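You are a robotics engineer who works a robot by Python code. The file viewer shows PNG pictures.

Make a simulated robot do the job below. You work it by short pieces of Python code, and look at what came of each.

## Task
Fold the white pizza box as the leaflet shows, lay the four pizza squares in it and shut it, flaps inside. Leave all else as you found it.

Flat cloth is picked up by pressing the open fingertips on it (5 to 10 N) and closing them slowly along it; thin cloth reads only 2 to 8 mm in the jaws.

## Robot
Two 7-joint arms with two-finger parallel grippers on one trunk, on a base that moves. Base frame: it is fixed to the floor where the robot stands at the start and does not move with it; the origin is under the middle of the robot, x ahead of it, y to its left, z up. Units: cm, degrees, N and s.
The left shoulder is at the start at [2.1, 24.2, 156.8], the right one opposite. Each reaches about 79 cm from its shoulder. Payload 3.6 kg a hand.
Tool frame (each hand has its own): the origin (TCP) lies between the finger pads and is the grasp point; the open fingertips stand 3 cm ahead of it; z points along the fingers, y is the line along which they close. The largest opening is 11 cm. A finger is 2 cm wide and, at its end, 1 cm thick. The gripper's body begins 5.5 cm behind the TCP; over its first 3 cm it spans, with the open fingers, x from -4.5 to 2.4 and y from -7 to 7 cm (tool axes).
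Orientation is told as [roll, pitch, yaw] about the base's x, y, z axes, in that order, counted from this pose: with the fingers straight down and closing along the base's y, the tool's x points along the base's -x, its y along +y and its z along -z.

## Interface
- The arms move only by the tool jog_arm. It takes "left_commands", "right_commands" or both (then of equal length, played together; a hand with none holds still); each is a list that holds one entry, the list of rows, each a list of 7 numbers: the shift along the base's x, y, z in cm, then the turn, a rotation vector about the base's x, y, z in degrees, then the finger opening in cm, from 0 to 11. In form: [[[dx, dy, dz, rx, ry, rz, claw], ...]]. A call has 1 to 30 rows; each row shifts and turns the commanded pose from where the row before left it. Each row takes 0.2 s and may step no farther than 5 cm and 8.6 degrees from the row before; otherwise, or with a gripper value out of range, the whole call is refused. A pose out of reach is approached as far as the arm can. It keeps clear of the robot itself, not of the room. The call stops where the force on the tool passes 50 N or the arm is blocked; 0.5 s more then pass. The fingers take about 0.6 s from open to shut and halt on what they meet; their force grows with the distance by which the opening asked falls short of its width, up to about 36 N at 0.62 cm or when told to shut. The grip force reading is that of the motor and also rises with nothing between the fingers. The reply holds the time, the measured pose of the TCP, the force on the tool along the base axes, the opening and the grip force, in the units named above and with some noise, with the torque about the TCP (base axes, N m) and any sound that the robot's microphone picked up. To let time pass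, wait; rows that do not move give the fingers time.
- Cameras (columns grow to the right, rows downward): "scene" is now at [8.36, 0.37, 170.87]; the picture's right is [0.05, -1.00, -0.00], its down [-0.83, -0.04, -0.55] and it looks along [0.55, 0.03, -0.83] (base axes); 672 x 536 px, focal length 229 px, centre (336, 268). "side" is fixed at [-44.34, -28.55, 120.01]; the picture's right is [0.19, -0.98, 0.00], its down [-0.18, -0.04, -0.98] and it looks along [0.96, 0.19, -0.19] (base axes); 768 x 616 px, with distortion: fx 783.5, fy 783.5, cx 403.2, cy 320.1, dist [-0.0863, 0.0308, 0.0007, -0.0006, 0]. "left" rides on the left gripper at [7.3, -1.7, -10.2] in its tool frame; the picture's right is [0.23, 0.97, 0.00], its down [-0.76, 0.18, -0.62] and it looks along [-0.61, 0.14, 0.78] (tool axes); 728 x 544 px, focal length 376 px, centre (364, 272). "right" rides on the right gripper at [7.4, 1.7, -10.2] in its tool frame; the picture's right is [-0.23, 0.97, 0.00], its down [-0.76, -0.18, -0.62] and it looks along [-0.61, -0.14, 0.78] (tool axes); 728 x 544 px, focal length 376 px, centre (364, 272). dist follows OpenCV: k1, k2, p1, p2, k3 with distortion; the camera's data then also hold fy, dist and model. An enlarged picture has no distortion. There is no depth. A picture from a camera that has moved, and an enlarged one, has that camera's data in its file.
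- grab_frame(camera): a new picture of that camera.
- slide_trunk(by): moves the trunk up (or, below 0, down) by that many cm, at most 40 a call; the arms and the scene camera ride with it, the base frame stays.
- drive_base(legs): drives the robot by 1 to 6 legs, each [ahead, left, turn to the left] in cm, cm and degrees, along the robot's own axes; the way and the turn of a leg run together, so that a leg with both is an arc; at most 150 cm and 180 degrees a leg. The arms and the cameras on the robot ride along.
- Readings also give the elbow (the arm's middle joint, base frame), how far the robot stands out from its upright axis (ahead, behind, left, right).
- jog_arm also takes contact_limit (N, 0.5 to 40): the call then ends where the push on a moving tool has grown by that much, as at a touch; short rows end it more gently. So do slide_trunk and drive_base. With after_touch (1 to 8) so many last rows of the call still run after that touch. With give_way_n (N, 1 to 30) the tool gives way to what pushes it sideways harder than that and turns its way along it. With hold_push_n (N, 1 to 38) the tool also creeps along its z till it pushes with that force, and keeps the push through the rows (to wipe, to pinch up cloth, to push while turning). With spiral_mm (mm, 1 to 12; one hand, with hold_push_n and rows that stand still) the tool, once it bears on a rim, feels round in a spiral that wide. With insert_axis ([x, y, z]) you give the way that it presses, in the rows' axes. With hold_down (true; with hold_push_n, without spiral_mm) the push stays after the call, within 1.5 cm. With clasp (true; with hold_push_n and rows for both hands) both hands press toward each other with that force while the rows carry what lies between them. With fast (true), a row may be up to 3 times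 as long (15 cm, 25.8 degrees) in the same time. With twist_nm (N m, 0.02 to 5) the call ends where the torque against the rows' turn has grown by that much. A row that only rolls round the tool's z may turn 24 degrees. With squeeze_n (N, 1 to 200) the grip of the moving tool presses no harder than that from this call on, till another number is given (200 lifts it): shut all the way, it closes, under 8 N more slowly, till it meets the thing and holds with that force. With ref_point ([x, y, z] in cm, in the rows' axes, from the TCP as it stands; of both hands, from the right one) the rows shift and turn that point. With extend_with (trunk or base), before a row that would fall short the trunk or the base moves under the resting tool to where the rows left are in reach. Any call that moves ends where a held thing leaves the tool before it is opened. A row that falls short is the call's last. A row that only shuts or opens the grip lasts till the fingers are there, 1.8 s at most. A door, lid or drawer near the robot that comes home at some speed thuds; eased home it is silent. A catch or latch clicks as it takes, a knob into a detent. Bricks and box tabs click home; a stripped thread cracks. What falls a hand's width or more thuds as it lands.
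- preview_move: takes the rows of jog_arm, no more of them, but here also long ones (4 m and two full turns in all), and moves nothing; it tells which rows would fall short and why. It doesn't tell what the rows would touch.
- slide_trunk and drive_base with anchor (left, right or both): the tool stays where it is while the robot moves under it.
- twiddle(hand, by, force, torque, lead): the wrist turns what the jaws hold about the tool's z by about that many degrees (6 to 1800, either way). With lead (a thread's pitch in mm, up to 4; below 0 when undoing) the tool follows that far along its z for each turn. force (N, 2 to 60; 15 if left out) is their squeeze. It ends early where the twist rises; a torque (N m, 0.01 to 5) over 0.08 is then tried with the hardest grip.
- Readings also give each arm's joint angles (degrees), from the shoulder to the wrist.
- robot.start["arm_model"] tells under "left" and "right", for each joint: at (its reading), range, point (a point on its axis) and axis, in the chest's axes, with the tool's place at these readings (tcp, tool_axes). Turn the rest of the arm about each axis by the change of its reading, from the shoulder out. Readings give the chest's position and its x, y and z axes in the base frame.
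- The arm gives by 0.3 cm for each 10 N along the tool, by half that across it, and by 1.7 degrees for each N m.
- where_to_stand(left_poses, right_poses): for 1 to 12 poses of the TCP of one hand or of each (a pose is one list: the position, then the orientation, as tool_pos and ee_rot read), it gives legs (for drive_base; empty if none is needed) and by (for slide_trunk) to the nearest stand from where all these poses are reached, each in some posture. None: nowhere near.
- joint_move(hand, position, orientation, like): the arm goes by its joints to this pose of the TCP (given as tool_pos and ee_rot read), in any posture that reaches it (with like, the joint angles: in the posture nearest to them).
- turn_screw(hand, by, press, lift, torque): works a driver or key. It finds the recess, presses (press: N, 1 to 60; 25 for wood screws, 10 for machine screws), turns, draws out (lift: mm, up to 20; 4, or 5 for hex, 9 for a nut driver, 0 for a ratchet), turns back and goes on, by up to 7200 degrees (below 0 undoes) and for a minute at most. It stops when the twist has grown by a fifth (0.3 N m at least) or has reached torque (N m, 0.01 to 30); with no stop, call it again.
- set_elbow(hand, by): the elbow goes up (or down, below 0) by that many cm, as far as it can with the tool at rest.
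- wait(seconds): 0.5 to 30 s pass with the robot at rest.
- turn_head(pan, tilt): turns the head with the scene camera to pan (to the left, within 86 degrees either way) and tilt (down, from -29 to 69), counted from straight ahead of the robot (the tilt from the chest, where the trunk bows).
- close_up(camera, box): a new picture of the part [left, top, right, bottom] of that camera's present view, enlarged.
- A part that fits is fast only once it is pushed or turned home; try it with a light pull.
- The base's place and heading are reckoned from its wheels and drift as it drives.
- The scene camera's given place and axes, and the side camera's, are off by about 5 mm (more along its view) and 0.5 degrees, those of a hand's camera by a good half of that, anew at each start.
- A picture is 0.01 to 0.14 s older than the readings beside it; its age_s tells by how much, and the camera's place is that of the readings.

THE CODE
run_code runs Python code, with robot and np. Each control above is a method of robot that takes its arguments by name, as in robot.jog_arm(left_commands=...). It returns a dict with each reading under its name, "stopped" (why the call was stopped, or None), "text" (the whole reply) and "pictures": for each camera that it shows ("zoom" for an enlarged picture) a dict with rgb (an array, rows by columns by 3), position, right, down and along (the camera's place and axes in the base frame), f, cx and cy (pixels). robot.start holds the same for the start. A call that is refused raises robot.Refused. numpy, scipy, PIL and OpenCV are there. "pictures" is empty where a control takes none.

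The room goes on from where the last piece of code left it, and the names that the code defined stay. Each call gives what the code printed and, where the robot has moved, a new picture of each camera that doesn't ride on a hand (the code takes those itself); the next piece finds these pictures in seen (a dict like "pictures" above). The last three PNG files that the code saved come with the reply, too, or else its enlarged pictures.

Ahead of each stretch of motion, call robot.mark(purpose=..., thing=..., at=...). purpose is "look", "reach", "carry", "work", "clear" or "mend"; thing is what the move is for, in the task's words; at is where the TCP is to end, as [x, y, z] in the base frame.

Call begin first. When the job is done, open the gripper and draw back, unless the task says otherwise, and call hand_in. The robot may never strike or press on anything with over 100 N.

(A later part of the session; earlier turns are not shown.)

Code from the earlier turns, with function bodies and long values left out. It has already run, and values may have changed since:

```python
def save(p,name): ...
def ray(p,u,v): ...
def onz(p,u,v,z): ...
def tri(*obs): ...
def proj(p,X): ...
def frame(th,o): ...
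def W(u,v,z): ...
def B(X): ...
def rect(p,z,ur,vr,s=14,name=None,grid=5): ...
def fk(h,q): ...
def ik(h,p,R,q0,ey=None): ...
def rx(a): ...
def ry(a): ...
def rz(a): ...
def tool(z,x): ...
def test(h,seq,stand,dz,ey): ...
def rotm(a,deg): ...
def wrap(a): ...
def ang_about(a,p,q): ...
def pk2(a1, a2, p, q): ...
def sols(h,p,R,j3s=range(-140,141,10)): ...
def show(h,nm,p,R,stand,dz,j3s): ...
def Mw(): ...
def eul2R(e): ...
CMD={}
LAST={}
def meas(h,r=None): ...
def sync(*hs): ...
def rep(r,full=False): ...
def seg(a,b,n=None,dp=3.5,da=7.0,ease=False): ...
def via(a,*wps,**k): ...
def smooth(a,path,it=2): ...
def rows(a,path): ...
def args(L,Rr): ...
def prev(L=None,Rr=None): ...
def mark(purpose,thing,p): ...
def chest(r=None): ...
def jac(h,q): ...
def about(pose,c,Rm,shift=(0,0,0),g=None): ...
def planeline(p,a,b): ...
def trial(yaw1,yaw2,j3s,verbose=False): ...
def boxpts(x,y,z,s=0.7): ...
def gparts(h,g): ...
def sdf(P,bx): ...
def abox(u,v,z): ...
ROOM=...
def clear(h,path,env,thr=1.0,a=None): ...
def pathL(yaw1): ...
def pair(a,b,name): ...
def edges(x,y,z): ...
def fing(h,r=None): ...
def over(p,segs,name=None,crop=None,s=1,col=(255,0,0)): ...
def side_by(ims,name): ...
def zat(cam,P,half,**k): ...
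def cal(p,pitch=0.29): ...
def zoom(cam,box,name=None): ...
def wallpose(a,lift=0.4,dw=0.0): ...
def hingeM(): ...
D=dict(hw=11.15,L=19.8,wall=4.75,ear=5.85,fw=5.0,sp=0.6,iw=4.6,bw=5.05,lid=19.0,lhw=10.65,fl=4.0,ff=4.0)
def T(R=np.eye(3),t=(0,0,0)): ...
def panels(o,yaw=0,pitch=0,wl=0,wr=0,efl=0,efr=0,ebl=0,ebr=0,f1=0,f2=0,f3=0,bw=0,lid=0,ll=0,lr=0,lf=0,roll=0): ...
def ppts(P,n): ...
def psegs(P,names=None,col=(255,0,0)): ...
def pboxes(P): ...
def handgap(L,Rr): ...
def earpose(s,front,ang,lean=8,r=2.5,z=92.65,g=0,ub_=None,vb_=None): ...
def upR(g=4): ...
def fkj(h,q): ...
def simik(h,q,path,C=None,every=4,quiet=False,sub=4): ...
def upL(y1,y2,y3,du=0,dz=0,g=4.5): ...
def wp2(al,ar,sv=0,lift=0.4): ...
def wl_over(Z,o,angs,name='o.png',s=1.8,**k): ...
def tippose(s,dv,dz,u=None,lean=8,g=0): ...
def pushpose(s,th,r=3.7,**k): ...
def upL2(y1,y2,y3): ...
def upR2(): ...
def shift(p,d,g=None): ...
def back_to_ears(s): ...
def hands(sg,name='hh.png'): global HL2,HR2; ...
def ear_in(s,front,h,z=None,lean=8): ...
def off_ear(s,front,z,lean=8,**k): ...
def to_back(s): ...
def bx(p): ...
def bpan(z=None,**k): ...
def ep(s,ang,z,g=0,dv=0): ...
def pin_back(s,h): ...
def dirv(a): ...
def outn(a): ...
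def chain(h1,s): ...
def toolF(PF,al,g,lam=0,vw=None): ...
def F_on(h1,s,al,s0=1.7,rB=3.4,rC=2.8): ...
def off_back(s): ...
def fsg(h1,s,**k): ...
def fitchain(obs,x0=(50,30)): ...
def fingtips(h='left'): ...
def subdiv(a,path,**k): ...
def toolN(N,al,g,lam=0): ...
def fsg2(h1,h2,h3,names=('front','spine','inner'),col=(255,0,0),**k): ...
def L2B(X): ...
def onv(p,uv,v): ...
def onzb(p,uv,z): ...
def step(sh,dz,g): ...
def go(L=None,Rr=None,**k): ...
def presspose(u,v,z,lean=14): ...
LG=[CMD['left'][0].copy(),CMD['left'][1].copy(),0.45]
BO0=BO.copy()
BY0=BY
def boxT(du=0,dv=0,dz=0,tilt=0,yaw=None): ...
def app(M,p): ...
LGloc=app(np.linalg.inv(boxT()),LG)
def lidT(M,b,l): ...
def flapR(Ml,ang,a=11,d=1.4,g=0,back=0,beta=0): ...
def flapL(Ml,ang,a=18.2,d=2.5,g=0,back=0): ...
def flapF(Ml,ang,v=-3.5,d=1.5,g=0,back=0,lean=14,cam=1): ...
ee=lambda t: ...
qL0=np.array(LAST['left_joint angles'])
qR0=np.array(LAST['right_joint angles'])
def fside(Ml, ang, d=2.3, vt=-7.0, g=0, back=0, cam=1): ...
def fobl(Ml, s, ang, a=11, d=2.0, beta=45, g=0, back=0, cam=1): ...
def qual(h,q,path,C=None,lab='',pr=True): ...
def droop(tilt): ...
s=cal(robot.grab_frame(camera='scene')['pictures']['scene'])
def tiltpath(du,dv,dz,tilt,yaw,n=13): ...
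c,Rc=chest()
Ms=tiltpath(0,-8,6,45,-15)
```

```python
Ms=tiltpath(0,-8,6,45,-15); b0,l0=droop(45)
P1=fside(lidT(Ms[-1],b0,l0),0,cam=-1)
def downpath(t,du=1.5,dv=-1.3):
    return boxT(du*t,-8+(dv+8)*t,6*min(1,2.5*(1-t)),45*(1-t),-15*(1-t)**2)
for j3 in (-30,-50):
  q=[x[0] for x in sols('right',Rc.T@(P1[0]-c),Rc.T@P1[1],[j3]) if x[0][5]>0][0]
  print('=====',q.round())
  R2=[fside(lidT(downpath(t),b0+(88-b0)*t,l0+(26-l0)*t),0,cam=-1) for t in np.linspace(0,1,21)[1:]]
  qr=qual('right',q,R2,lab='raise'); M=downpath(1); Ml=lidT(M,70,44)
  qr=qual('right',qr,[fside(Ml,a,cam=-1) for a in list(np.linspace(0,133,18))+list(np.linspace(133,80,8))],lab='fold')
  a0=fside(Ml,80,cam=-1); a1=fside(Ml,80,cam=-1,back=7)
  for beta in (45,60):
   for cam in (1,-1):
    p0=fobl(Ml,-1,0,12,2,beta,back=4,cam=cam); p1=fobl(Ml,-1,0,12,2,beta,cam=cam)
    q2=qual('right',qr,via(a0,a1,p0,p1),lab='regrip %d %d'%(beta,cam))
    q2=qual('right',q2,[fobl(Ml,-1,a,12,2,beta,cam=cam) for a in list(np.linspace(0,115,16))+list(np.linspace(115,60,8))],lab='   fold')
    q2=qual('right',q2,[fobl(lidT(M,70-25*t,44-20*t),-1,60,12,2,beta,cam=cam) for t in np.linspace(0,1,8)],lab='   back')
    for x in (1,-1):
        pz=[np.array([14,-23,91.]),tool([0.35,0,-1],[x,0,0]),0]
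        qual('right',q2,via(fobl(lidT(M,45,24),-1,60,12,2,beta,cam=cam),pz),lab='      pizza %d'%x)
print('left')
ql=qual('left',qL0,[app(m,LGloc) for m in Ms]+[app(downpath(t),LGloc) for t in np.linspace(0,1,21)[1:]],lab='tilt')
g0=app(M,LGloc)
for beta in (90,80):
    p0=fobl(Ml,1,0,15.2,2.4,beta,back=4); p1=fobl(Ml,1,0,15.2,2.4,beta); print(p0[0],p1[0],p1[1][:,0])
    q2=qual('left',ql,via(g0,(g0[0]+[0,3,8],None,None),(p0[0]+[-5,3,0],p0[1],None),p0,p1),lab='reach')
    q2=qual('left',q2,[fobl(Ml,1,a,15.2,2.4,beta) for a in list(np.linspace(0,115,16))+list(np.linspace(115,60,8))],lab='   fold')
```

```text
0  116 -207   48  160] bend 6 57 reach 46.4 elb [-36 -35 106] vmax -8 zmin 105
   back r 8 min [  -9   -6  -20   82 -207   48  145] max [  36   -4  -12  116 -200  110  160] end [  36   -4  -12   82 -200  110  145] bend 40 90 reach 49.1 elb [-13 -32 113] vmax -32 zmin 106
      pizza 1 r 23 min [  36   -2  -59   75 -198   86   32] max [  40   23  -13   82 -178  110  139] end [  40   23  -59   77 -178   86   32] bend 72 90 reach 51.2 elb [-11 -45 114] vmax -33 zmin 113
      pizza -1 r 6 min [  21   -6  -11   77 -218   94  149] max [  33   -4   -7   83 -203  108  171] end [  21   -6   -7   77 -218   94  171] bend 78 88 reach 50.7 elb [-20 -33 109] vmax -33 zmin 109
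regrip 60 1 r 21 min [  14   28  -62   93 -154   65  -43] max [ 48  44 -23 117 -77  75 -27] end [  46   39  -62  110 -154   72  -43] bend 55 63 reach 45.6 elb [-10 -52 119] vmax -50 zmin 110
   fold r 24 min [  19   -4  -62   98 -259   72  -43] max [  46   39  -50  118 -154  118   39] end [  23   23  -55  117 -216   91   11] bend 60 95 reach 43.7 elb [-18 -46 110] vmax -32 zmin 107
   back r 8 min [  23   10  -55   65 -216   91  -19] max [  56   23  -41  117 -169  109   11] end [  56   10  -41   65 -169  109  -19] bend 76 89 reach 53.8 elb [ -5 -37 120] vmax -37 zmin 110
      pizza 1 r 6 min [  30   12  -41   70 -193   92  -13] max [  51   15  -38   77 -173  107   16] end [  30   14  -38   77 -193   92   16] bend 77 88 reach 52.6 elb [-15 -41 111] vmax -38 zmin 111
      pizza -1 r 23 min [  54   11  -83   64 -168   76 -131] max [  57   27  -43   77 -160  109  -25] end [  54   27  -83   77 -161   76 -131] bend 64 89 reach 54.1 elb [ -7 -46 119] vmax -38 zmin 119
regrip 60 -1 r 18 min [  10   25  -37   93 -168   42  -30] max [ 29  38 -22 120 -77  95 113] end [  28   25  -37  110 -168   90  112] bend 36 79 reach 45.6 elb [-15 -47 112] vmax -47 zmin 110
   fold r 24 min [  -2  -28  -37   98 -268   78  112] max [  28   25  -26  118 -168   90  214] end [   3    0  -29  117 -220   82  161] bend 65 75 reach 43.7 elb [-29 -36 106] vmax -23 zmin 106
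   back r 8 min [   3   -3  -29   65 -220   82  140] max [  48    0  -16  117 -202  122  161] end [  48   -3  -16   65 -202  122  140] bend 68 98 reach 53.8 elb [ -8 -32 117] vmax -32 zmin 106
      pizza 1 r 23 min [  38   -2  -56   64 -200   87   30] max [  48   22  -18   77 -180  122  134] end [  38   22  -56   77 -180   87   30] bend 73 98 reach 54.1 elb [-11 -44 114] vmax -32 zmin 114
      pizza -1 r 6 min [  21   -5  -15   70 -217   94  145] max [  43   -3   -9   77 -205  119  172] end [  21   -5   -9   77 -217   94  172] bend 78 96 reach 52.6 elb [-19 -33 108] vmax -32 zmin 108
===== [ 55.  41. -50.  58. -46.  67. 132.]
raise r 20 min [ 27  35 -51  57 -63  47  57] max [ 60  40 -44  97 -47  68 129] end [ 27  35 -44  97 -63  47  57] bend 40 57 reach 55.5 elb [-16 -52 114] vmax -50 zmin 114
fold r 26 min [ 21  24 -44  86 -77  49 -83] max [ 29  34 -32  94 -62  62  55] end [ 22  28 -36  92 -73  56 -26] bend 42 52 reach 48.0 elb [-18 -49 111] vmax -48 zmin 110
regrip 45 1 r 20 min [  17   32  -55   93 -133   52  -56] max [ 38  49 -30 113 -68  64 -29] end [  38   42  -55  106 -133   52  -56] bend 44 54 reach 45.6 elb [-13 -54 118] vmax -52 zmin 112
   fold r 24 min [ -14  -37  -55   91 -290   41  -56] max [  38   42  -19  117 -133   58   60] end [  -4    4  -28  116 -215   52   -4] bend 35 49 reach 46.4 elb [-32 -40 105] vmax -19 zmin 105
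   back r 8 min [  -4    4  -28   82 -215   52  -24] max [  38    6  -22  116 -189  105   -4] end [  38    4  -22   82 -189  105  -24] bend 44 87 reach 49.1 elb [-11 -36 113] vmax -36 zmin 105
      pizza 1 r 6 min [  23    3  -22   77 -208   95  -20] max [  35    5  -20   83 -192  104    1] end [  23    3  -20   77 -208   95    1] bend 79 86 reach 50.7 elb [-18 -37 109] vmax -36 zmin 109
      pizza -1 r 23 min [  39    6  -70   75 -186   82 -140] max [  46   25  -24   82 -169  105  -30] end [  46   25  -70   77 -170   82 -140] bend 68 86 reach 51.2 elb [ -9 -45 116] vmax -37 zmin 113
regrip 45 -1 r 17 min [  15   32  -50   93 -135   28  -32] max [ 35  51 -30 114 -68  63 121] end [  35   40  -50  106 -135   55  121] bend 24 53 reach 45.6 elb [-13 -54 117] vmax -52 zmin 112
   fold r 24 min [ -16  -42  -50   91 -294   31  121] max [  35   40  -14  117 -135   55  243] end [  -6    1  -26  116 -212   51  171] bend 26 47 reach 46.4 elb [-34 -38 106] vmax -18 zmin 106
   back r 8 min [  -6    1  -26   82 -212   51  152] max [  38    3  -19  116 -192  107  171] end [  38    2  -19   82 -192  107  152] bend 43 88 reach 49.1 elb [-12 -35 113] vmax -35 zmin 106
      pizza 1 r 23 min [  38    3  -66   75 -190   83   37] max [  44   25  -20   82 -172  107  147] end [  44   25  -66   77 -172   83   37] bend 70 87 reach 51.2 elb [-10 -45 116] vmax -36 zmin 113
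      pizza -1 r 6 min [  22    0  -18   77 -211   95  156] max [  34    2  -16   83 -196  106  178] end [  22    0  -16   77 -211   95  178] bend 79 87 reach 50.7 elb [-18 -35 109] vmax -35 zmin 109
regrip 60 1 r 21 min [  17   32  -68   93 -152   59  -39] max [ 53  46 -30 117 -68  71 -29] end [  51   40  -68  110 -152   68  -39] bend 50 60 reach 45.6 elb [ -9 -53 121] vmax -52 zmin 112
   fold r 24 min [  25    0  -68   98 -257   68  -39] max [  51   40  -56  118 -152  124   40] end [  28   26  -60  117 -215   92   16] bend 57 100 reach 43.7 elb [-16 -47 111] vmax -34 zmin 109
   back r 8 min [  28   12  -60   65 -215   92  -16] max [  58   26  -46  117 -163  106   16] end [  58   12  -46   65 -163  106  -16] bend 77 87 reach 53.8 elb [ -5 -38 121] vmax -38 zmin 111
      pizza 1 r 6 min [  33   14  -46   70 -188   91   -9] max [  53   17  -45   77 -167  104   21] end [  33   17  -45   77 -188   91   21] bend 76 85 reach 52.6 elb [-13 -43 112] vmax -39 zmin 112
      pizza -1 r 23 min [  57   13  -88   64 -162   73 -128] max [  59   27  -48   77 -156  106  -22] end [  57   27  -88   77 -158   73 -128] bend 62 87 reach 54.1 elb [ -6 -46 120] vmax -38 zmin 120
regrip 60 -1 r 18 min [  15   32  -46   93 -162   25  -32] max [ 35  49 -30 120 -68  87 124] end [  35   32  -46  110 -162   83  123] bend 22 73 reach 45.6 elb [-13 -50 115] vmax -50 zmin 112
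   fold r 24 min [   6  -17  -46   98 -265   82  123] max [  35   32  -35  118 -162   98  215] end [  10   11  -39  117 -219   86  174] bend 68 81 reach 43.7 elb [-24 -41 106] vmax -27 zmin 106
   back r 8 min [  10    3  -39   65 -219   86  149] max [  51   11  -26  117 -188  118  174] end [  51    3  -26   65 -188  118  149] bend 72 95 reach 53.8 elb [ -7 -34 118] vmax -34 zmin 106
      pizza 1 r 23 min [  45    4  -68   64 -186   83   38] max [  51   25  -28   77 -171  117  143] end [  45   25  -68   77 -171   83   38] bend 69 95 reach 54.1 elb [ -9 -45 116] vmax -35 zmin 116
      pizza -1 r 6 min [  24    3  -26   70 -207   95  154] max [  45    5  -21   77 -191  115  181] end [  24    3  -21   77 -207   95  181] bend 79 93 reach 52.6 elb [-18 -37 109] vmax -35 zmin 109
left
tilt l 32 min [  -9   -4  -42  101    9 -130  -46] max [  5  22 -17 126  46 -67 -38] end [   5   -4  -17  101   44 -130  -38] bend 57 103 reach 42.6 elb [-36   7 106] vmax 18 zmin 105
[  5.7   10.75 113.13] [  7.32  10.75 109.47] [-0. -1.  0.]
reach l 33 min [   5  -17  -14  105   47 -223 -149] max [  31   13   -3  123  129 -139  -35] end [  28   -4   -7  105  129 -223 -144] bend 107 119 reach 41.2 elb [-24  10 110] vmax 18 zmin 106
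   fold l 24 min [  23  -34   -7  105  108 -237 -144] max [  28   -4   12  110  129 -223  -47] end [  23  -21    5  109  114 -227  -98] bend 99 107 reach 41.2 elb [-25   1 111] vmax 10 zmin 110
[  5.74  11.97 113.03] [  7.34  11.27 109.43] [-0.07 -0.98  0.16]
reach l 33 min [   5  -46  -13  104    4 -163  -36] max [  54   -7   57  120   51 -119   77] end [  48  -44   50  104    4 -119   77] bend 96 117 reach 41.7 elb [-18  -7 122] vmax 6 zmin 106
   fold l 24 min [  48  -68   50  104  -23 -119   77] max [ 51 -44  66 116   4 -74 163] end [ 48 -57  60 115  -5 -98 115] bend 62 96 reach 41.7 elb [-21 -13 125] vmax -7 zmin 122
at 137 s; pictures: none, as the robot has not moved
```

```python
def ftop(Ml,ang,v=-6,d=1.4,lean=0,g=0,back=0,cam=1):
    zt=np.array([-np.cos(np.radians(lean)),np.sin(np.radians(lean)),0])
    return app(Ml@T(ry(-ang),(D['lid'],0,0)),[np.array([d,v,0])-(3+back)*zt,tool(zt,[0,-cam,0]),g])
def lerp(a,b,t): return [x+(y-x)*t for x,y in zip(a,b)]
def BL(t,b0,l0,pts=((0.55,35,72),(0.85,90,22),(1,58,32))):
    ts=[0]+[p[0] for p in pts]; return np.interp(t,ts,[b0]+[p[1] for p in pts]),np.interp(t,ts,[l0]+[p[2] for p in pts])
def simC2(A,Bp,beta,c1,c2,c3,a=11,leanF=10,C=None,qr=None):
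    Ms=tiltpath(*A); b0,l0=droop(A[3])
    ql=qual('left',qL0,[app(m,LGloc) for m in Ms]+[app(boxT(*lerp(A,Bp,min(1,t/0.7))),LGloc) for t in np.linspace(0,1,21)[1:]],C=C,lab='box')
    Ml=lidT(Ms[-1],b0,l0); p0=fobl(Ml,-1,0,a,2,beta,back=5,cam=c1); p1=fobl(Ml,-1,0,a,2,beta,cam=c1); print('   P',p1[0].round(1),'w',(p1[0]-19*p1[1][:,2]).round(1))
    q=qual('right',qR0 if qr is None else qr,via(CMD['right'],(CMD['right'][0]+[0,-10,6],None,None),p0,p1),C=C,lab='reach')
    q=qual('right',q,[fobl(lidT(boxT(*lerp(A,Bp,min(1,t/0.7))),*BL(t,b0,l0)),-1,0,a,2,beta,cam=c1) for t in np.linspace(0,1,31)[1:]],C=C,lab='raise')
    M=boxT(*Bp); Ml=lidT(M,55,28)
    q=qual('right',q,[fobl(Ml,-1,x,a,2,beta,cam=c1) for x in list(np.linspace(0,115,16))+list(np.linspace(115,60,8))],C=C,lab='foldR')
    a0=fobl(Ml,-1,60,a,2,beta,cam=c1); a1=fobl(Ml,-1,60,a,2,beta,cam=c1,back=5)
    p0=fobl(Ml,1,0,15.2,2.5,90,back=9,cam=c2); p1=fobl(Ml,1,0,15.2,2.5,90,cam=c2)
    q=qual('right',q,via(a0,a1,p0,p1),C=C,lab='toL  ')
    q=qual('right',q,[fobl(Ml,1,x,15.2,2.5,90,cam=c2) for x in list(np.linspace(0,115,16))+list(np.linspace(115,60,8))],C=C,lab='foldL')
    a0=fobl(Ml,1,60,15.2,2.5,90,cam=c2); a1=fobl(Ml,1,60,15.2,2.5,90,cam=c2,back=9)
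    p0=ftop(Ml,0,lean=leanF,back=4,cam=c3); p1=ftop(Ml,0,lean=leanF,cam=c3)
    q=qual('right',q,via(a0,a1,p0,p1),C=C,lab='toF  ')
    q=qual('right',q,[ftop(lidT(M,55-8*min(1,x/90),28-8*min(1,x/90)),x,lean=leanF,cam=c3) for x in list(np.linspace(0,130,18))+list(np.linspace(130,80,8))],C=C,lab='foldF')
for c1,c2,c3 in ((1,1,1),(-1,-1,-1)):
    print('=====',c1,c2,c3); simC2((0,-8,7,50,-18),(-2,-9,4.5,12,-25),35,c1,c2,c3)
```

```text
===== 1 1 1
box l 32 min [ -10    0  -42  110    6 -129  -50] max [  6  25 -18 128  50 -59 -38] end [   6    6  -38  114   50 -124  -42] bend 50 102 reach 39.4 elb [-36  11 106] vmax 20 zmin 105
   P [ 13.2 -31.9 120.1] w [ 17.2 -49.5 125.8]
reach r 16 min [  31   22  -70   67   75 -117 -160] max [ 49  57 -28 127 167 -80 -59] end [  45   45  -29   74  159 -108 -160] bend 67 94 reach 53.3 elb [-11 -56 122] vmax -44 zmin 113
raise r 30 min [ -30   25  -26   80   54 -105 -213] max [  43   55    8  152  155  -64 -162] end [ -13   42    8  138   85  -73 -192] bend 54 86 reach 49.9 elb [-31 -60 114] vmax -54 zmin 111
foldR r 24 min [ -17  -36  -28  117  -61  -97 -190] max [ -6  46   7 151  94 -73 -97] end [ -17   -3  -16  149    2  -87 -147] bend 61 80 reach 36.4 elb [-39 -37 106] vmax -19 zmin 106
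toL   r 24 min [ -23  -67  -29   60  -51 -136 -147] max [ 91  -4  64 158   0 -89  -8] end [  76  -54   56   62  -32 -123  -17] bend 74 106 reach 55.0 elb [-16 -12 133] vmax -9 zmin 107
foldL r 24 min [  58  -56   32   62  -32 -140 -126] max [  76  -54   56   79  -12 -123  -17] end [  67  -56   44   71  -24 -130  -74] bend 99 108 reach 54.4 elb [-18 -11 131] vmax -11 zmin 128
toF   r 14 min [  72  -63   47   68  -27 -145  -72] max [  84  -57   59  118  -20 -134  -49] end [  75  -61   57  118  -27 -139  -53] bend 105 111 reach 52.9 elb [-20 -10 133] vmax -9 zmin 132
foldF r 26 min [ -20  -79  -14  108  -65 -139 -104] max [ 75 -48  57 136 -27  46 -53] end [-14 -55 -14 134 -42 -45 -83] bend 5 108 reach 39.9 elb [-38 -13 119] vmax -8 zmin 116
===== -1 -1 -1
box l 32 min [ -10    0  -42  110    6 -129  -50] max [  6  25 -18 128  50 -59 -38] end [   6    6  -38  114   50 -124  -42] bend 50 102 reach 39.4 elb [-36  11 106] vmax 20 zmin 105
   P [ 13.2 -31.9 120.1] w [ 17.2 -49.5 125.8]
reach r 27 min [  37   22  -70   67   75 -109  -61] max [ 64  57 -57 126 180 -93   5] end [ 61  56 -61  74 173 -93   2] bend 77 89 reach 53.3 elb [-10 -59 128] vmax -44 zmin 113
raise r 30 min [ 21  58 -68  80  -6 -88 -16] max [ 61  86 -56 152 169 -22  49] end [ 39  86 -66 138  50 -22  16] bend 19 74 reach 49.9 elb [-23 -68 134] vmax -60 zmin 128
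foldR r 24 min [  12   -7  -67  117    2 -160   -7] max [ 44  86 -40 151  81 -22 131] end [  21   46  -58  149   24 -121  109] bend 18 117 reach 36.4 elb [-19 -57 115] vmax -31 zmin 106
toL   r 24 min [  12  -51  -57   60    1 -165  109] max [  81   44   41  158   32 -128  189] end [  64  -45   28   62    1 -142  182] bend 102 118 reach 55.0 elb [-14 -14 128] vmax -12 zmin 107
foldL r 24 min [  52  -45   11   62    1 -174   92] max [  64  -43   28   79   36 -142  182] end [  56  -45   16   71   18 -156  133] bend 109 119 reach 54.4 elb [-16 -14 126] vmax -14 zmin 124
toF   r 14 min [  61  -58   21   68    1 -171  135] max [  74  -47   44  118   17 -160  155] end [  61  -55   38  118    3 -166  153] bend 117 119 reach 52.9 elb [-18 -11 129] vmax -10 zmin 128
foldF r 26 min [  12  -55  -56  108  -64 -166  149] max [ 61  25  38 136   4 -96 203] end [  12    1  -35  134  -13 -112  165] bend 80 118 reach 39.9 elb [-24 -36 107] vmax -11 zmin 106
at 137 s; pictures: none, as the robot has not moved
```

```python
c,Rc=chest()
def CH(dz): return (c+[0,0,dz],Rc)
def trunk(h,q,pose,z0,z1):
    return simik(h,q,[shift(pose,[0,0,-(z1-z0)*t]) for t in np.linspace(0,1,6)[1:]],C=CH(z0),quiet=True)[-1][0]
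def elbow_to(h,q,pose,dz,C):
    # null-space walk till the elbow has risen by dz
    q=np.array(q,float); cc,RR=C; e0=(RR@fkj(h,q)[2][3])[2]
    for i in range(200):
        P,R,pts,J=fkj(h,q); n=np.linalg.svd(J)[2][-1]; de=(RR@(fkj(h,q+n)[2][3]-pts[3]))[2]; cur=(RR@pts[3])[2]-e0
        if abs(cur-dz)<0.2: break
        q=q+n*np.sign(de*(dz-cur)); q=simik(h,q,[pose],C=C,quiet=True,sub=1)[-1][0]
    return q
def simP(A,beta,c1,c3,dT,th=(60,38),a=11,leanF=0,el=0,thF=(52,30)):
    Bp=(1.5,-1.3,0,0,0); Ms=tiltpath(*A); b0,l0=droop(A[3])
    def Mt(t):
        u=min(1,t/0.7); x=lerp(A,Bp,u); x[2]=A[2]*min(1,2*(1-u)); x[4]=A[4]*(1-u)**2; return boxT(*x)
    pts=((0.55,35,72),(0.85,90,22),(1,)+th)
    ql=qual('left',qL0,[app(m,LGloc) for m in Ms]+[app(Mt(t),LGloc) for t in np.linspace(0,1,21)[1:]],lab='box')
    Ml=lidT(Ms[-1],b0,l0); p0=fobl(Ml,-1,0,a,2,beta,back=5,cam=c1); p1=fobl(Ml,-1,0,a,2,beta,cam=c1); print('   P',p1[0].round(1),'w',(p1[0]-19*p1[1][:,2]).round(1))
    q=elbow_to('right',qR0,CMD['right'],el,CH(0))
    q=qual('right',q,via(CMD['right'],(CMD['right'][0]+[0,-10,6],None,None),p0,p1),lab='reach')
    R2=[fobl(lidT(Mt(t),*BL(t,b0,l0,pts)),-1,0,a,2,beta,cam=c1) for t in np.linspace(0,1,31)[1:]]
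    q=qual('right',q,R2,lab='raise'); M=Mt(1); g0=app(M,LGloc); Ml=lidT(M,*th); C=CH(dT)
    q=trunk('right',q,R2[-1],0,dT); ql=trunk('left',ql,g0,0,dT)
    p0=fobl(Ml,1,0,15.2,2.5,90,back=4,cam=-1); p1=fobl(Ml,1,0,15.2,2.5,90,cam=-1)
    ql=qual('left',ql,via(g0,(g0[0]+[0,3,8],None,None),(p0[0]+[-5,3,0],p0[1],None),p0,p1),C=C,lab='reachL')
    F=list(np.linspace(0,115,16))+list(np.linspace(115,60,8))
    ql=qual('left',ql,[fobl(Ml,1,x,15.2,2.5,90,cam=-1) for x in F],C=C,lab='foldL')
    q=qual('right',q,[fobl(Ml,-1,x,a,2,beta,cam=c1) for x in F],C=C,lab='foldR')
    a0=fobl(Ml,-1,60,a,2,beta,cam=c1); a1=fobl(Ml,-1,60,a,2,beta,cam=c1,back=5)
    p0=ftop(Ml,0,lean=leanF,back=4,cam=c3); p1=ftop(Ml,0,lean=leanF,cam=c3)
    q=qual('right',q,via(a0,a1,p0,p1),C=C,lab='toF  ')
    F=list(np.linspace(0,125,18))+list(np.linspace(125,75,8)); MM=[lidT(M,*lerp(th,thF,min(1,x/70) if i<18 else 1)) for i,x in enumerate(F)]
    q=qual('right',q,[ftop(m,x,lean=leanF,cam=c3) for m,x in zip(MM,F)],C=C,lab='foldF')
    ql=qual('left',ql,[fobl(m,1,60,15.2,2.5,90,cam=-1) for m in MM],C=C,lab='holdL')
for args_ in (((0,-7,6,48,-15),30,-1,1,10),((0,-7,6,48,-15),30,-1,-1,10)):
    print('=====',args_); simP(*args_,el=-5)
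```

```text
===== ((0, -7, 6, 48, -15), 30, -1, 1, 10)
box l 32 min [ -11   -4  -41  101    5 -130  -47] max [  5  24 -17 126  45 -61 -38] end [   5   -4  -17  101   44 -130  -38] bend 51 103 reach 42.6 elb [-36   7 106] vmax 19 zmin 105
   P [ 15.  -30.  117.9] w [ 18.8 -48.1 122.5]
reach r 28 min [  16    9  -46   59   69 -137  -70] max [  52   46  -35  126  170 -102   13] end [  49   44  -38   67  163 -102   11] bend 84 107 reach 55.0 elb [ -9 -55 122] vmax -40 zmin 107
raise r 30 min [  19   25  -38   67   95 -102  -60] max [ 53  42 -23 102 159 -65   9] end [ 32  25 -29  80 108 -75 -52] bend 55 84 reach 53.3 elb [-13 -47 113] vmax -47 zmin 111
reachL l 14 min [   5   -3  -22   66   39 -145  -47] max [  42    3   -2   99   57 -108  -39] end [  42   -1  -13   66   48 -119  -47] bend 88 111 reach 53.6 elb [-18  12 125] vmax 12 zmin 116
foldL l 24 min [  35  -22  -13   66   17 -124  -47] max [  42   -1   12   74   48 -119   51] end [  36  -12    1   73   34 -124    6] bend 96 99 reach 53.6 elb [-20   6 123] vmax 12 zmin 123
foldR r 24 min [ -5 -56 -26  58  -7 -73 -74] max [ 30  19  49  91 108  42 -32] end [ -4 -12  -5  91  25 -27 -32] bend 3 61 reach 55.3 elb [-33 -32 116] vmax -13 zmin 116
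toF   r 16 min [ -12  -33   -6   70   22 -138  -31] max [ 41 -12   1 109  27 -29 -19] end [  40  -28   -3   70   22 -129  -21] bend 25 107 reach 52.6 elb [-16 -20 127] vmax -18 zmin 116
foldF r 26 min [  18  -28  -61    9  -88 -129  -23] max [ 40  -1  -3  86  22 -62  88] end [ 18 -10 -35  80 -35 -66 -12] bend 52 103 reach 60.3 elb [-22 -29 118] vmax -20 zmin 118
holdL l 26 min [  36  -12  -30  -44   27 -142  -15] max [ 97   4   2  73  61 -65  28] end [  61   -1  -26   35   58 -120   16] bend 55 109 reach 60.3 elb [-12  12 133] vmax 15 zmin 123
===== ((0, -7, 6, 48, -15), 30, -1, -1, 10)
box l 32 min [ -11   -4  -41  101    5 -130  -47] max [  5  24 -17 126  45 -61 -38] end [   5   -4  -17  101   44 -130  -38] bend 51 103 reach 42.6 elb [-36   7 106] vmax 19 zmin 105
   P [ 15.  -30.  117.9] w [ 18.8 -48.1 122.5]
reach r 28 min [  16    9  -46   59   69 -137  -70] max [  52   46  -35  126  170 -102   13] end [  49   44  -38   67  163 -102   11] bend 84 107 reach 55.0 elb [ -9 -55 122] vmax -40 zmin 107
raise r 30 min [  19   25  -38   67   95 -102  -60] max [ 53  42 -23 102 159 -65   9] end [ 32  25 -29  80 108 -75 -52] bend 55 84 reach 53.3 elb [-13 -47 113] vmax -47 zmin 111
reachL l 14 min [   5   -3  -22   66   39 -145  -47] max [  42    3   -2   99   57 -108  -39] end [  42   -1  -13   66   48 -119  -47] bend 88 111 reach 53.6 elb [-18  12 125] vmax 12 zmin 116
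foldL l 24 min [  35  -22  -13   66   17 -124  -47] max [  42   -1   12   74   48 -119   51] end [  36  -12    1   73   34 -124    6] bend 96 99 reach 53.6 elb [-20   6 123] vmax 12 zmin 123
foldR r 24 min [ -5 -56 -26  58  -7 -73 -74] max [ 30  19  49  91 108  42 -32] end [ -4 -12  -5  91  25 -27 -32] bend 3 61 reach 55.3 elb [-33 -32 116] vmax -13 zmin 116
toF   r 23 min [-13 -72  -6  70 -59 -96 -31] max [ 66 -12  66 106  27 -29 117] end [ 62 -57  65  70 -49 -90 117] bend 25 80 reach 52.6 elb [-19 -11 138] vmax -9 zmin 116
foldF r 26 min [  4 -66  42  17 -64 -90  40] max [ 62 -30  65  89 -49  84 117] end [ 22 -62  43  80 -56  -1  80] bend 0 75 reach 60.2 elb [-29 -11 132] vmax -9 zmin 124
holdL l 26 min [  36  -12  -30  -44   27 -142  -15] max [ 97   4   2  73  61 -65  28] end [  61   -1  -26   35   58 -120   16] bend 55 109 reach 60.3 elb [-12  12 133] vmax 15 zmin 123
at 137 s; pictures: none, as the robot has not moved
```

```python
def turnpath(a,b,n,extra=0):
    # swing the tool's z the short way and roll about z by the remaining angle (+extra turns)
    za,zb=a[1][:,2],b[1][:,2]; ax=np.cross(za,zb); an=np.degrees(np.arctan2(np.linalg.norm(ax),za@zb)); ax=ax/max(1e-9,np.linalg.norm(ax))
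    Rs=rotm(ax,an)@a[1]; ro=np.degrees(np.arctan2((np.cross(Rs[:,0],b[1][:,0]))@zb,Rs[:,0]@b[1][:,0]))+360*extra
    return [rotm(ax,an*t)@a[1]@rz(ro*t) for t in np.linspace(0,1,n+1)[1:]],an,ro
def simG(A,th=(64,50),beta=50,dT=0,el=0,full=True,c2s=(1,-1),aR=12):
    Bp=(1.5,-1.3,0,0,0); Ms=tiltpath(*A); b0,l0=droop(A[3])
    def Mt(t):
        u=min(1,t/0.75); x=lerp(A,Bp,u); x[2]=A[2]*min(1,2*(1-u)); x[4]=A[4]*(1-u)**2; return boxT(*x)
    pts=((0.75,88,12),(0.85,88,24),(1,)+th)
    ql=qual('left',qL0,[app(m,LGloc) for m in Ms]+[app(Mt(t),LGloc) for t in np.linspace(0,1,21)[1:]],lab='box')
    Ml=lidT(Ms[-1],b0,l0); p0=fside(Ml,0,back=6); p1=fside(Ml,0); print('   P',p1[0].round(1),'w',(p1[0]-19*p1[1][:,2]).round(1))
    q=elbow_to('right',qR0,CMD['right'],el,CH(0))
    Rs,an,ro=turnpath(CMD['right'],p0,36,0)
    if ro>0: Rs,an,ro=turnpath(CMD['right'],p0,36,-1)
    P=via(CMD['right'],(CMD['right'][0]+[0,-10,8],None,None,9),(p0[0],None,None,27))
    print('   swing',round(an),'roll',round(ro))
    q=qual('right',q,[[p[0],R,0] for p,R in zip(P,Rs)]+[p1],lab='reach')
    if not full: return
    R2=[fside(lidT(Mt(t),*BL(t,b0,l0,pts)),0) for t in np.linspace(0,1,31)[1:]]
    q=qual('right',q,R2,lab='raise'); M=Mt(1); g0=app(M,LGloc); Ml=lidT(M,*th); C=CH(dT)
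    q=trunk('right',q,R2[-1],0,dT); ql=trunk('left',ql,g0,0,dT)
    p0=fobl(Ml,1,0,15.2,2.5,90,back=4,cam=-1); p1=fobl(Ml,1,0,15.2,2.5,90,cam=-1)
    ql=qual('left',ql,via(g0,(g0[0]+[0,3,8],None,None),(p0[0]+[-5,3,0],p0[1],None),p0,p1),C=C,lab='reachL')
    F=list(np.linspace(0,115,16))+list(np.linspace(115,60,8))
    ql=qual('left',ql,[fobl(Ml,1,x,15.2,2.5,90,cam=-1) for x in F],C=C,lab='foldL')
    q=qual('right',q,[fside(Ml,a) for a in list(np.linspace(0,133,18))+list(np.linspace(133,80,8))],C=C,lab='foldF')
    a0=fside(Ml,80); a1=fside(Ml,80,back=7)
    for c2 in c2s:
        p0=fobl(Ml,-1,0,aR,2,beta,back=4,cam=c2); p1=fobl(Ml,-1,0,aR,2,beta,cam=c2)
        q2=qual('right',q,via(a0,a1,p0,p1),C=C,lab='toR %d'%c2)
        q2=qual('right',q2,[fobl(Ml,-1,x,aR,2,beta,cam=c2) for x in F],C=C,lab='  foldR')
        q2=qual('right',q2,[fobl(lidT(M,th[0]-18*t,th[1]-22*t),-1,60,aR,2,beta,cam=c2) for t in np.linspace(0,1,8)],C=C,lab='  back')
print(rz(90)[:,0])
simG((0,-7,7,52,-20))
for A in ((0,-8,7,52,-25),(0,-8,9,58,-18),(-2,-8,9,58,-12)):
    for el in (0,-6):
        print(A,el); simG(A,el=el,full=False)
```

```text
[0. 1. 0.]
box l 32 min [ -11   -4  -40  101    7 -130  -53] max [  5  27 -17 128  46 -53 -38] end [   5   -4  -17  101   44 -130  -38] bend 45 103 reach 42.6 elb [-36   7 106] vmax 21 zmin 105
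   P [ 19.9 -28.9 125.9] w [ 13.4 -46.8 125.9]
   swing 77 roll -19
reach r 37 min [  22   20  -70   88   68 -102 -178] max [ 36  65 -14 134 148 -41 -63] end [  36   44  -21   88  140  -56 -176] bend 35 84 reach 47.1 elb [-13 -56 119] vmax -43 zmin 112
raise r 30 min [  17   15  -25   76  122  -75 -259] max [  49   42  -17   95  139  -58 -177] end [  18   15  -17   91  124  -75 -259] bend 49 63 reach 50.9 elb [-19 -44 108] vmax -44 zmin 108
reachL l 12 min [   5  -18  -13  104   47 -163  -42] max [  30   -4    8  121   59 -135  -36] end [  28   -4   -6  104   51 -135  -42] bend 106 117 reach 41.7 elb [-24   9 110] vmax 9 zmin 106
foldL l 24 min [  23  -35   -6  104   11 -135  -42] max [  28   -4   13  109   51 -121   36] end [  24  -21    5  108   31 -131   -2] bend 97 106 reach 41.7 elb [-25   1 111] vmax 9 zmin 110
foldF r 26 min [  13   -3  -17   84  116  -99 -389] max [  18   15    3   92  124  -75 -259] end [  13    4   -5   90  118  -90 -336] bend 63 82 reach 48.5 elb [-23 -39 107] vmax -35 zmin 107
toR 1 r 18 min [   5    8  -15   91   69 -100 -335] max [  17   16    0  115  128  -76 -211] end [  17   12  -15  107   69  -94 -216] bend 64 82 reach 46.1 elb [-20 -42 108] vmax -41 zmin 107
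  foldR r 24 min [ -18  -81  -15   93  -72  -94 -221] max [  32   12   68  117   69   18 -161] end [  -9  -17  -14  116    2  -54 -188] bend 2 78 reach 45.7 elb [-36 -29 107] vmax -8 zmin 106
  back r 8 min [  -9  -31  -14   85    2 -112 -188] max [  36  -17   18  116   19  -54 -171] end [  36  -30   18   85   19 -112 -171] bend 46 91 reach 48.1 elb [-17 -21 116] vmax -21 zmin 107
toR -1 r 20 min [  11    7  -11   91   68 -108 -399] max [  18   14    0  114  128  -92 -335] end [  16    7  -11  107   68  -98 -399] bend 77 89 reach 46.1 elb [-21 -40 107] vmax -40 zmin 107
  foldR r 24 min [ -18  -81  -12   93  -58  -98 -403] max [  29    7   64  117   68   18 -359] end [ -10  -21  -12  116    3  -53 -373] bend 1 81 reach 45.7 elb [-37 -28 108] vmax -8 zmin 106
  back r 8 min [ -10  -33  -12   85    3 -111 -373] max [  37  -21   21  116   16  -53 -354] end [  37  -32   21   85   16 -111 -354] bend 45 90 reach 48.1 elb [-17 -20 116] vmax -20 zmin 108
(0, -8, 7, 52, -25) 0
box l 32 min [  -8   -4  -41  101   13 -130  -58] max [  5  28 -17 127  45 -51 -38] end [   5   -4  -17  101   44 -130  -38] bend 44 103 reach 42.6 elb [-36   7 106] vmax 22 zmin 105
   P [ 18.  -32.3 125.9] w [  9.9 -49.5 125.9]
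   swing 77 roll -15
reach r 37 min [  12   20  -70   96   65 -102 -183] max [ 36  73  -9 135 152 -30 -63] end [  29   53  -20   96  143  -46 -180] bend 25 84 reach 44.4 elb [-16 -60 121] vmax -43 zmin 112
(0, -8, 7, 52, -25) -6
box l 32 min [  -8   -4  -41  101   13 -130  -58] max [  5  28 -17 127  45 -51 -38] end [   5   -4  -17  101   44 -130  -38] bend 44 103 reach 42.6 elb [-36   7 106] vmax 22 zmin 105
   P [ 18.  -32.3 125.9] w [  9.9 -49.5 125.9]
   swing 77 roll -15
reach r 37 min [  -1    0  -38   96   59 -126 -149] max [ 28  23  23 135 124 -92 -82] end [  28   16   18   96  115  -92 -149] bend 77 101 reach 44.4 elb [-15 -45 111] vmax -36 zmin 106
(0, -8, 9, 58, -18) 0
box l 32 min [ -12   -4  -42  101   -5 -130  -46] max [  5  28 -17 131  46 -48 -37] end [   5   -4  -17  101   44 -130  -38] bend 41 103 reach 42.6 elb [-36   7 106] vmax 21 zmin 105
   P [ 17.  -27.7 131.8] w [ 11.1 -45.8 131.8]
   swing 77 roll -28
reach r 37 min [  24   20  -70   98   69 -102 -175] max [ 39  67 -12 134 146 -44 -64] end [  39   49  -21   98  136  -53 -172] bend 37 84 reach 43.7 elb [-13 -58 121] vmax -43 zmin 112
(0, -8, 9, 58, -18) -6
box l 32 min [ -12   -4  -42  101   -5 -130  -46] max [  5  28 -17 131  46 -48 -37] end [   5   -4  -17  101   44 -130  -38] bend 41 103 reach 42.6 elb [-36   7 106] vmax 21 zmin 105
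   P [ 17.  -27.7 131.8] w [ 11.1 -45.8 131.8]
   swing 77 roll -28
reach r 37 min [   0    0  -38   98   59 -126 -146] max [ 36  22  19 134 125 -99 -82] end [  36   13   15   98  116  -99 -146] bend 82 101 reach 43.7 elb [-11 -43 114] vmax -36 zmin 106
(-2, -8, 9, 58, -12) 0
box l 32 min [ -17   -4  -45  101  -17 -130  -39] max [  5  27 -16 133  45 -52 -35] end [   5   -4  -16  101   44 -130  -38] bend 44 103 reach 42.6 elb [-36   7 106] vmax 20 zmin 105
   P [ 16.8 -25.  131.8] w [ 12.8 -43.6 131.8]
   swing 76 roll -33
reach r 37 min [  28   20  -70   94   71 -102 -173] max [ 42  62 -15 133 146 -52 -64] end [  42   43  -22   94  137  -61 -170] bend 44 84 reach 45.1 elb [-11 -55 120] vmax -43 zmin 112
(-2, -8, 9, 58, -12) -6
box l 32 min [ -17   -4  -45  101  -17 -130  -39] max [  5  27 -16 133  45 -52 -35] end [   5   -4  -16  101   44 -130  -38] bend 44 103 reach 42.6 elb [-36   7 106] vmax 20 zmin 105
   P [ 16.8 -25.  131.8] w [ 12.8 -43.6 131.8]
   swing 76 roll -33
reach r 37 min [   0    0  -38   94   60 -127 -146] max [  39   21   17  133  128 -104  -82] end [  39   10   13   94  119 -104 -146] bend 86 101 reach 45.1 elb [-10 -41 114] vmax -36 zmin 106
at 137 s; pictures: none, as the robot has not moved
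```

```python
def simN(A,th=(60,52),beta=75,el=0,full=True,rollfirst=0.0,elR=0,elL=0):
    Bp=(1.5,-1.3,0,0,0); Ms=tiltpath(*A); b0,l0=droop(A[3])
    def Mt(t):
        u=min(1,t/0.75); x=lerp(A,Bp,u); x[2]=A[2]*min(1,2*(1-u)); x[4]=A[4]*(1-u)**2; return boxT(*x)
    pts=((0.75,88,12),(0.9,52,63),(1,)+th)
    ql=qual('left',qL0,[app(m,LGloc) for m in Ms]+[app(Mt(t),LGloc) for t in np.linspace(0,1,21)[1:]],lab='box')
    Ml=lidT(Ms[-1],b0,l0); fs=lambda M,a,**k: fside(M,a,d=3.0,vt=-7.2,cam=-1,**k)
    p0=fs(Ml,0,back=6); p1=fs(Ml,0); print('   P',p1[0].round(1),'w',(p1[0]-19*p1[1][:,2]).round(1))
    q=elbow_to('right',qR0,CMD['right'],el,CH(0))
    Rs,an,ro=turnpath(CMD['right'],p0,26,0)
    if ro<0: Rs,an,ro=turnpath(CMD['right'],p0,26,1)
    P=via(CMD['right'],(CMD['right'][0]+[2,-12,8],None,None,7),(p0[0],None,None,19))
    print('   swing',round(an),'roll',round(ro))
    q=qual('right',q,[[p[0],R,0] for p,R in zip(P,Rs)]+[p1],lab='reach')
    if not full: return
    q=qual('right',q,[fs(lidT(Ms[-1],b0*(1-t),l0+(10-l0)*t),133*t) for t in np.linspace(0,1,18)],lab='foldF')
    R2=[fs(lidT(Mt(t),*BL(t,0,10,pts)),np.interp(t,[0,0.3,0.75,1],[133,115,78,75])) for t in np.linspace(0,1,31)[1:]]
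    q=qual('right',q,R2,lab='raise'); M=Mt(1); g0=app(M,LGloc); Ml=lidT(M,*th)
    ql=elbow_to('left',ql,g0,elL,CH(0))
    p0=fobl(Ml,1,0,15.0,3.0,beta,back=4,cam=-1); p1=fobl(Ml,1,0,15.0,3.0,beta,cam=-1); print('   L',p1[0].round(1),'w',(p1[0]-19*p1[1][:,2]).round(1))
    ql=qual('left',ql,via(g0,(g0[0]+[-1,3,7],rotm([0,1,0],-12)@g0[1],None),(p0[0]+[-4,2,-2],rotm([0,1,0],-10)@p0[1],None),p0,p1),lab='reachL')
    F=list(np.linspace(0,95,13))+list(np.linspace(95,55,6))
    ql=qual('left',ql,[fobl(Ml,1,x,15.0,3.0,beta,cam=-1) for x in F],lab='foldL')
    a0=R2[-1]; a1=shift(a0,[0,-7,0])
    p0=fobl(Ml,-1,0,15,3,beta,back=4,cam=-1); p1=fobl(Ml,-1,0,15,3,beta,cam=-1)
    q=qual('right',q,via(a0,a1,p0,p1),lab='toR'); q=elbow_to('right',q,p1,elR,CH(0))
    q=qual('right',q,[fobl(Ml,-1,x,15,3,beta,cam=-1) for x in F],lab='foldR')
    q=qual('right',q,[fobl(lidT(M,th[0]-10*t,th[1]-15*t),-1,55,15,3,beta,cam=-1) for t in np.linspace(0,1,8)],lab='back')
    pz=[np.array([14,-23,92.]),tool([0.35,0,-1],[-1,0,0]),0]
    q=qual('right',q,via(fobl(lidT(M,th[0]-10,th[1]-15),-1,55,15,3,beta,cam=-1),pz),lab='pizza')
simN((0,-8,6,45,-15))
for A in ((0,-8,6,45,-20),(0,-8,5,42,-25),(0,-8,7,50,-15)):
    for el in (0,-4):
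        print(A,el); simN(A,el=el,full=False)
```

```text
box l 32 min [  -9   -4  -42  101    9 -130  -46] max [  5  22 -17 126  46 -67 -37] end [   5   -4  -17  101   44 -130  -37] bend 57 103 reach 42.6 elb [-36   7 106] vmax 18 zmin 105
   P [ 25.8 -28.7 120.3] w [ 20.9 -47.1 120.3]
   swing 76 roll 165
reach r 27 min [  19   21  -68   56   71 -102  -58] max [ 50  53 -24 131 159 -60   1] end [ 50  34 -30  56 154 -75  -1] bend 51 84 reach 55.8 elb [ -8 -51 121] vmax -44 zmin 112
foldF r 18 min [  26   23  -30   56  120  -80 -125] max [ 50  36   3 103 154 -70  -1] end [  26   23    3  103  120  -80 -125] bend 59 67 reach 55.8 elb [-16 -48 112] vmax -48 zmin 112
raise r 30 min [  13    6   -9   89  120  -87 -156] max [  32   23    2  101  122  -81 -126] end [  14    7   -8   90  120  -86 -150] bend 68 73 reach 46.8 elb [-22 -40 107] vmax -40 zmin 107
   L [  8.8  12.1 109.1] w [  1.9  17.  126.1]
reachL l 13 min [  -1   -3  -16   97   45 -150  -49] max [  34    2    7  122   84 -132  -31] end [  32    1    0   97   71 -135  -43] bend 104 113 reach 44.3 elb [-23  13 111] vmax 13 zmin 106
foldL l 19 min [  13  -24    0   97   18 -135  -43] max [  32    1    5  116   71 -107   18] end [  18  -11    5  112   45 -120   -9] bend 88 106 reach 44.3 elb [-28   5 108] vmax 13 zmin 108
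toR r 19 min [   5   -3  -21   91   60 -150 -150] max [ 26  16  -3 124 130 -72   2] end [  25    1  -21  110   60 -132   -7] bend 61 113 reach 46.1 elb [-17 -36 109] vmax -33 zmin 107
foldR r 19 min [   9  -22  -26  110   -1 -132   -7] max [  25    1  -21  117   60 -111   64] end [  12   -9  -24  117   24 -118   31] bend 91 104 reach 39.3 elb [-25 -31 107] vmax -25 zmin 107
back r 8 min [  12  -24  -24   85   24 -143   30] max [  39   -9    5  117   38 -118   33] end [  39  -24    5   85   38 -143   33] bend 95 110 reach 48.1 elb [-15 -23 116] vmax -23 zmin 107
pizza r 6 min [  21  -20   -6   79   18 -136   34] max [ 35  -7   2  87  36 -96  47] end [ 21  -7  -6  79  18 -96  47] bend 80 106 reach 50.2 elb [-20 -32 109] vmax -25 zmin 109
(0, -8, 6, 45, -20) 0
box l 32 min [  -8   -4  -41  101   15 -130  -53] max [  5  24 -17 125  46 -65 -37] end [   5   -4  -17  101   44 -130  -37] bend 55 103 reach 42.6 elb [-36   7 106] vmax 19 zmin 105
   P [ 24.  -31.6 120.3] w [ 17.5 -49.5 120.3]
   swing 77 roll 169
reach r 27 min [  15   21  -68   68   70 -102  -58] max [ 41  56 -19 132 158 -54   0] end [ 41  41 -26  68 151 -66   0] bend 46 84 reach 53.0 elb [-11 -54 119] vmax -44 zmin 112
(0, -8, 6, 45, -20) -4
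box l 32 min [  -8   -4  -41  101   15 -130  -53] max [  5  24 -17 125  46 -65 -37] end [   5   -4  -17  101   44 -130  -37] bend 55 103 reach 42.6 elb [-36   7 106] vmax 19 zmin 105
   P [ 24.  -31.6 120.3] w [ 17.5 -49.5 120.3]
   swing 77 roll 169
reach r 27 min [   4   13  -52   68   68 -115  -65] max [ 37  34   3 132 140 -80  13] end [ 37  29  -4  68 133 -80  12] bend 67 93 reach 53.0 elb [-11 -50 116] vmax -41 zmin 108
(0, -8, 5, 42, -25) 0
box l 32 min [  -6   -4  -40  101   23 -130  -60] max [  5  23 -17 123  46 -67 -37] end [   5   -4  -17  101   44 -130  -37] bend 57 103 reach 42.6 elb [-36   7 106] vmax 19 zmin 105
   P [ 23.2 -34.9 117.1] w [ 15.2 -52.2 117.1]
   swing 77 roll 177
reach r 27 min [   9   21  -68   69   69 -102  -57] max [ 35  57 -15 133 159 -48  -2] end [ 34  43 -22  69 152 -63  -2] bend 41 84 reach 52.7 elb [-14 -56 118] vmax -44 zmin 112
(0, -8, 5, 42, -25) -4
box l 32 min [  -6   -4  -40  101   23 -130  -60] max [  5  23 -17 123  46 -67 -37] end [   5   -4  -17  101   44 -130  -37] bend 57 103 reach 42.6 elb [-36   7 106] vmax 19 zmin 105
   P [ 23.2 -34.9 117.1] w [ 15.2 -52.2 117.1]
   swing 77 roll 177
reach r 27 min [   1   13  -52   69   67 -115  -64] max [ 31  35   7 133 140 -78  13] end [ 31  29   1  69 133 -78  12] bend 65 94 reach 52.7 elb [-14 -51 114] vmax -41 zmin 108
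(0, -8, 7, 50, -15) 0
box l 32 min [ -11   -4  -43  101    2 -130  -45] max [  5  24 -17 128  46 -60 -38] end [   5   -4  -17  101   44 -130  -38] bend 51 103 reach 42.6 elb [-36   7 106] vmax 19 zmin 105
   P [ 23.3 -28.  124.9] w [ 18.3 -46.4 124.9]
   swing 76 roll 159
reach r 27 min [  19   21  -68   72   71 -102  -58] max [ 47  55 -23 131 156 -59   1] end [ 47  40 -29  72 149 -66   1] bend 50 84 reach 52.0 elb [ -9 -54 121] vmax -44 zmin 112
(0, -8, 7, 50, -15) -4
box l 32 min [ -11   -4  -43  101    2 -130  -45] max [  5  24 -17 128  46 -60 -38] end [   5   -4  -17  101   44 -130  -38] bend 51 103 reach 42.6 elb [-36   7 106] vmax 19 zmin 105
   P [ 23.3 -28.  124.9] w [ 18.3 -46.4 124.9]
   swing 76 roll 159
reach r 27 min [   6   13  -52   72   68 -115  -65] max [ 42  35  -2 131 141 -80  14] end [ 42  29  -9  72 133 -80  13] bend 67 93 reach 52.0 elb [ -9 -49 118] vmax -41 zmin 108
at 137 s; pictures: none, as the robot has not moved
```

```python
def boxP(M,b=0,l=0,lf=0,ll=0,lr=0):
    P=panels([0,0,0],wl=90,wr=90,efl=90,efr=90,ebl=max(78,min(90,b*1.6)),ebr=max(78,min(90,b*1.6)),f1=90,f2=90,f3=90,bw=b,lid=l,ll=ll,lr=lr,lf=lf)
    return {n:(M@m,p) for n,(m,p) in P.items()}
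def cl2(h,path,Ps,thr=1.5,extra=None,skip=()):
    best={}
    for k,((p,R,g),P) in enumerate(zip(path,Ps)):
        env=dict(pboxes(P)) if P else {}; env.update(extra or {})
        for nm,pts in gparts(h,g).items():
            X=pts@R.T+p
            for en,b_ in env.items():
                if en in skip: continue
                d=sdf(X,b_).min()
                if d<best.get((nm,en),(thr,0))[0]: best[(nm,en)]=(round(float(d),2),k)
    print(h,'near',best)
ENV=dict(ROOM); ENV['pizzas']=abox((-5,20),(-43,-19),(88,91.2))
d_=np.array([7.5,-42,0]);d_/=np.linalg.norm(d_); up=np.array([15.2,2.7,25.9]);up/=np.linalg.norm(up); nn=np.cross(d_,up)
ENV['leaflet']=(np.array([13.3,-56.4,87.9])+21.3*d_+15.2*up,np.column_stack([d_,up,nn]),np.array([21.5,15.3,0.5]))
A=(0,-8,6,45,-18); b0,l0=droop(45)
fs=lambda M,a,**k: fside(M,a,**{**dict(d=3.0,vt=-7.2,cam=-1),**k})
def MA(t):
    return boxT(A[0]*t,A[1]*t**1.5,A[2]*min(1,2*t),A[3]*t,BY0+(A[4]-BY0)*t*t)
N=30; ts=[0]*5+list(0.5*np.linspace(0,1,26)[1:]+0.5*(0.5-0.5*np.cos(np.pi*np.linspace(0,1,26)[1:])))
Mseq=[MA(t) for t in ts]; Lp=[app(m,[LGloc[0],LGloc[1],0.55]) for m in Mseq]
p0=fs(lidT(MA(1),b0,l0),0,back=7,g=5.0)
Rs,an,ro=turnpath(CMD['right'],p0,27,0)
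if ro<0: Rs,an,ro=turnpath(CMD['right'],p0,27,1)
Rs=[CMD['right'][1]]*1+Rs+[Rs[-1]]*2
P=smooth(CMD['right'],via(CMD['right'],(CMD['right'][0]+[0,-0.6,3.5],None,None,2),([-2,-27,106],None,None,7),([12,-39,114],None,None,10),(p0[0],None,None,11)),2)
Rp=[[p[0],R,5.0*min(1,max(0,(k-8)/14))] for k,(p,R) in enumerate(zip(P,Rs))]
print(p0[0],an,ro)
def drp(t):
    return (b0*min(1,t*3),l0*min(1,t*3))
cl2('right',Rp,[boxP(m,*drp(t)) for m,t in zip(Mseq,ts)],3,ENV); handgap(Lp,Rp)
cl2('left',Lp,[None]*30,4,ENV)
for m,t in list(zip(Mseq,ts))[5:16:2]:
    Pn=boxP(m,*drp(t)); X=np.array([x for n in ('base','flapR','lid','flapF') for x in ppts(Pn,n)]); print(round(t,2),'board',sdf(X,ENV['board']).min().round(1),'pz',sdf(X,ENV['pizzas']).min().round(1),'zmin',X[:,2].min().round(1))
qual('left',qL0,Lp);qual('right',qR0,Rp)
prev(Lp,Rp)
```

```text
[ 22.6  -37.13 120.33] 76.5422576471415 167.66112879357766
right near {('f+', 'earFR'): (2.06, 0), ('f+', 'front'): (1.64, 0), ('f+', 'spine'): (1.49, 0), ('f+', 'inner'): (1.64, 0), ('f-', 'earFR'): (2.31, 0), ('f-', 'front'): (1.89, 0), ('f-', 'spine'): (1.74, 0), ('f-', 'inner'): (1.89, 0), ('f-', 'flapR'): (2.23, 27)}
hand gap (5.09, 0, 'wrist', 'body')
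left near {('f+', 'table'): (0.58, 4), ('f-', 'table'): (0.54, 4)}
0.02 board 0.7 pz 3.0 zmin 88.4
0.08 board 1.3 pz 2.8 zmin 89.0
0.15 board 3.1 pz 2.5 zmin 89.9
0.23 board 5.0 pz 3.5 zmin 90.9
0.32 board 5.2 pz 5.7 zmin 92.0
0.42 board 5.8 pz 6.5 zmin 93.2
 l 30 min [  -9   -1  -40  104   13 -131  -52] max [  3  22 -17 126  47 -66 -38] end [ -9  22 -40 123  13 -66 -52] bend 56 103 reach 41.4 elb [-45  18 107] vmax 18 zmin 105
 r 30 min [  14   18  -70   65   75 -106  -60] max [ 42  66 -21 129 167 -57  -4] end [ 42  49 -31  65 166 -73  -4] bend 48 87 reach 53.8 elb [-12 -58 122] vmax -42 zmin 113
preview: 30 every row is in reach
at 137 s; pictures: scene, side
```

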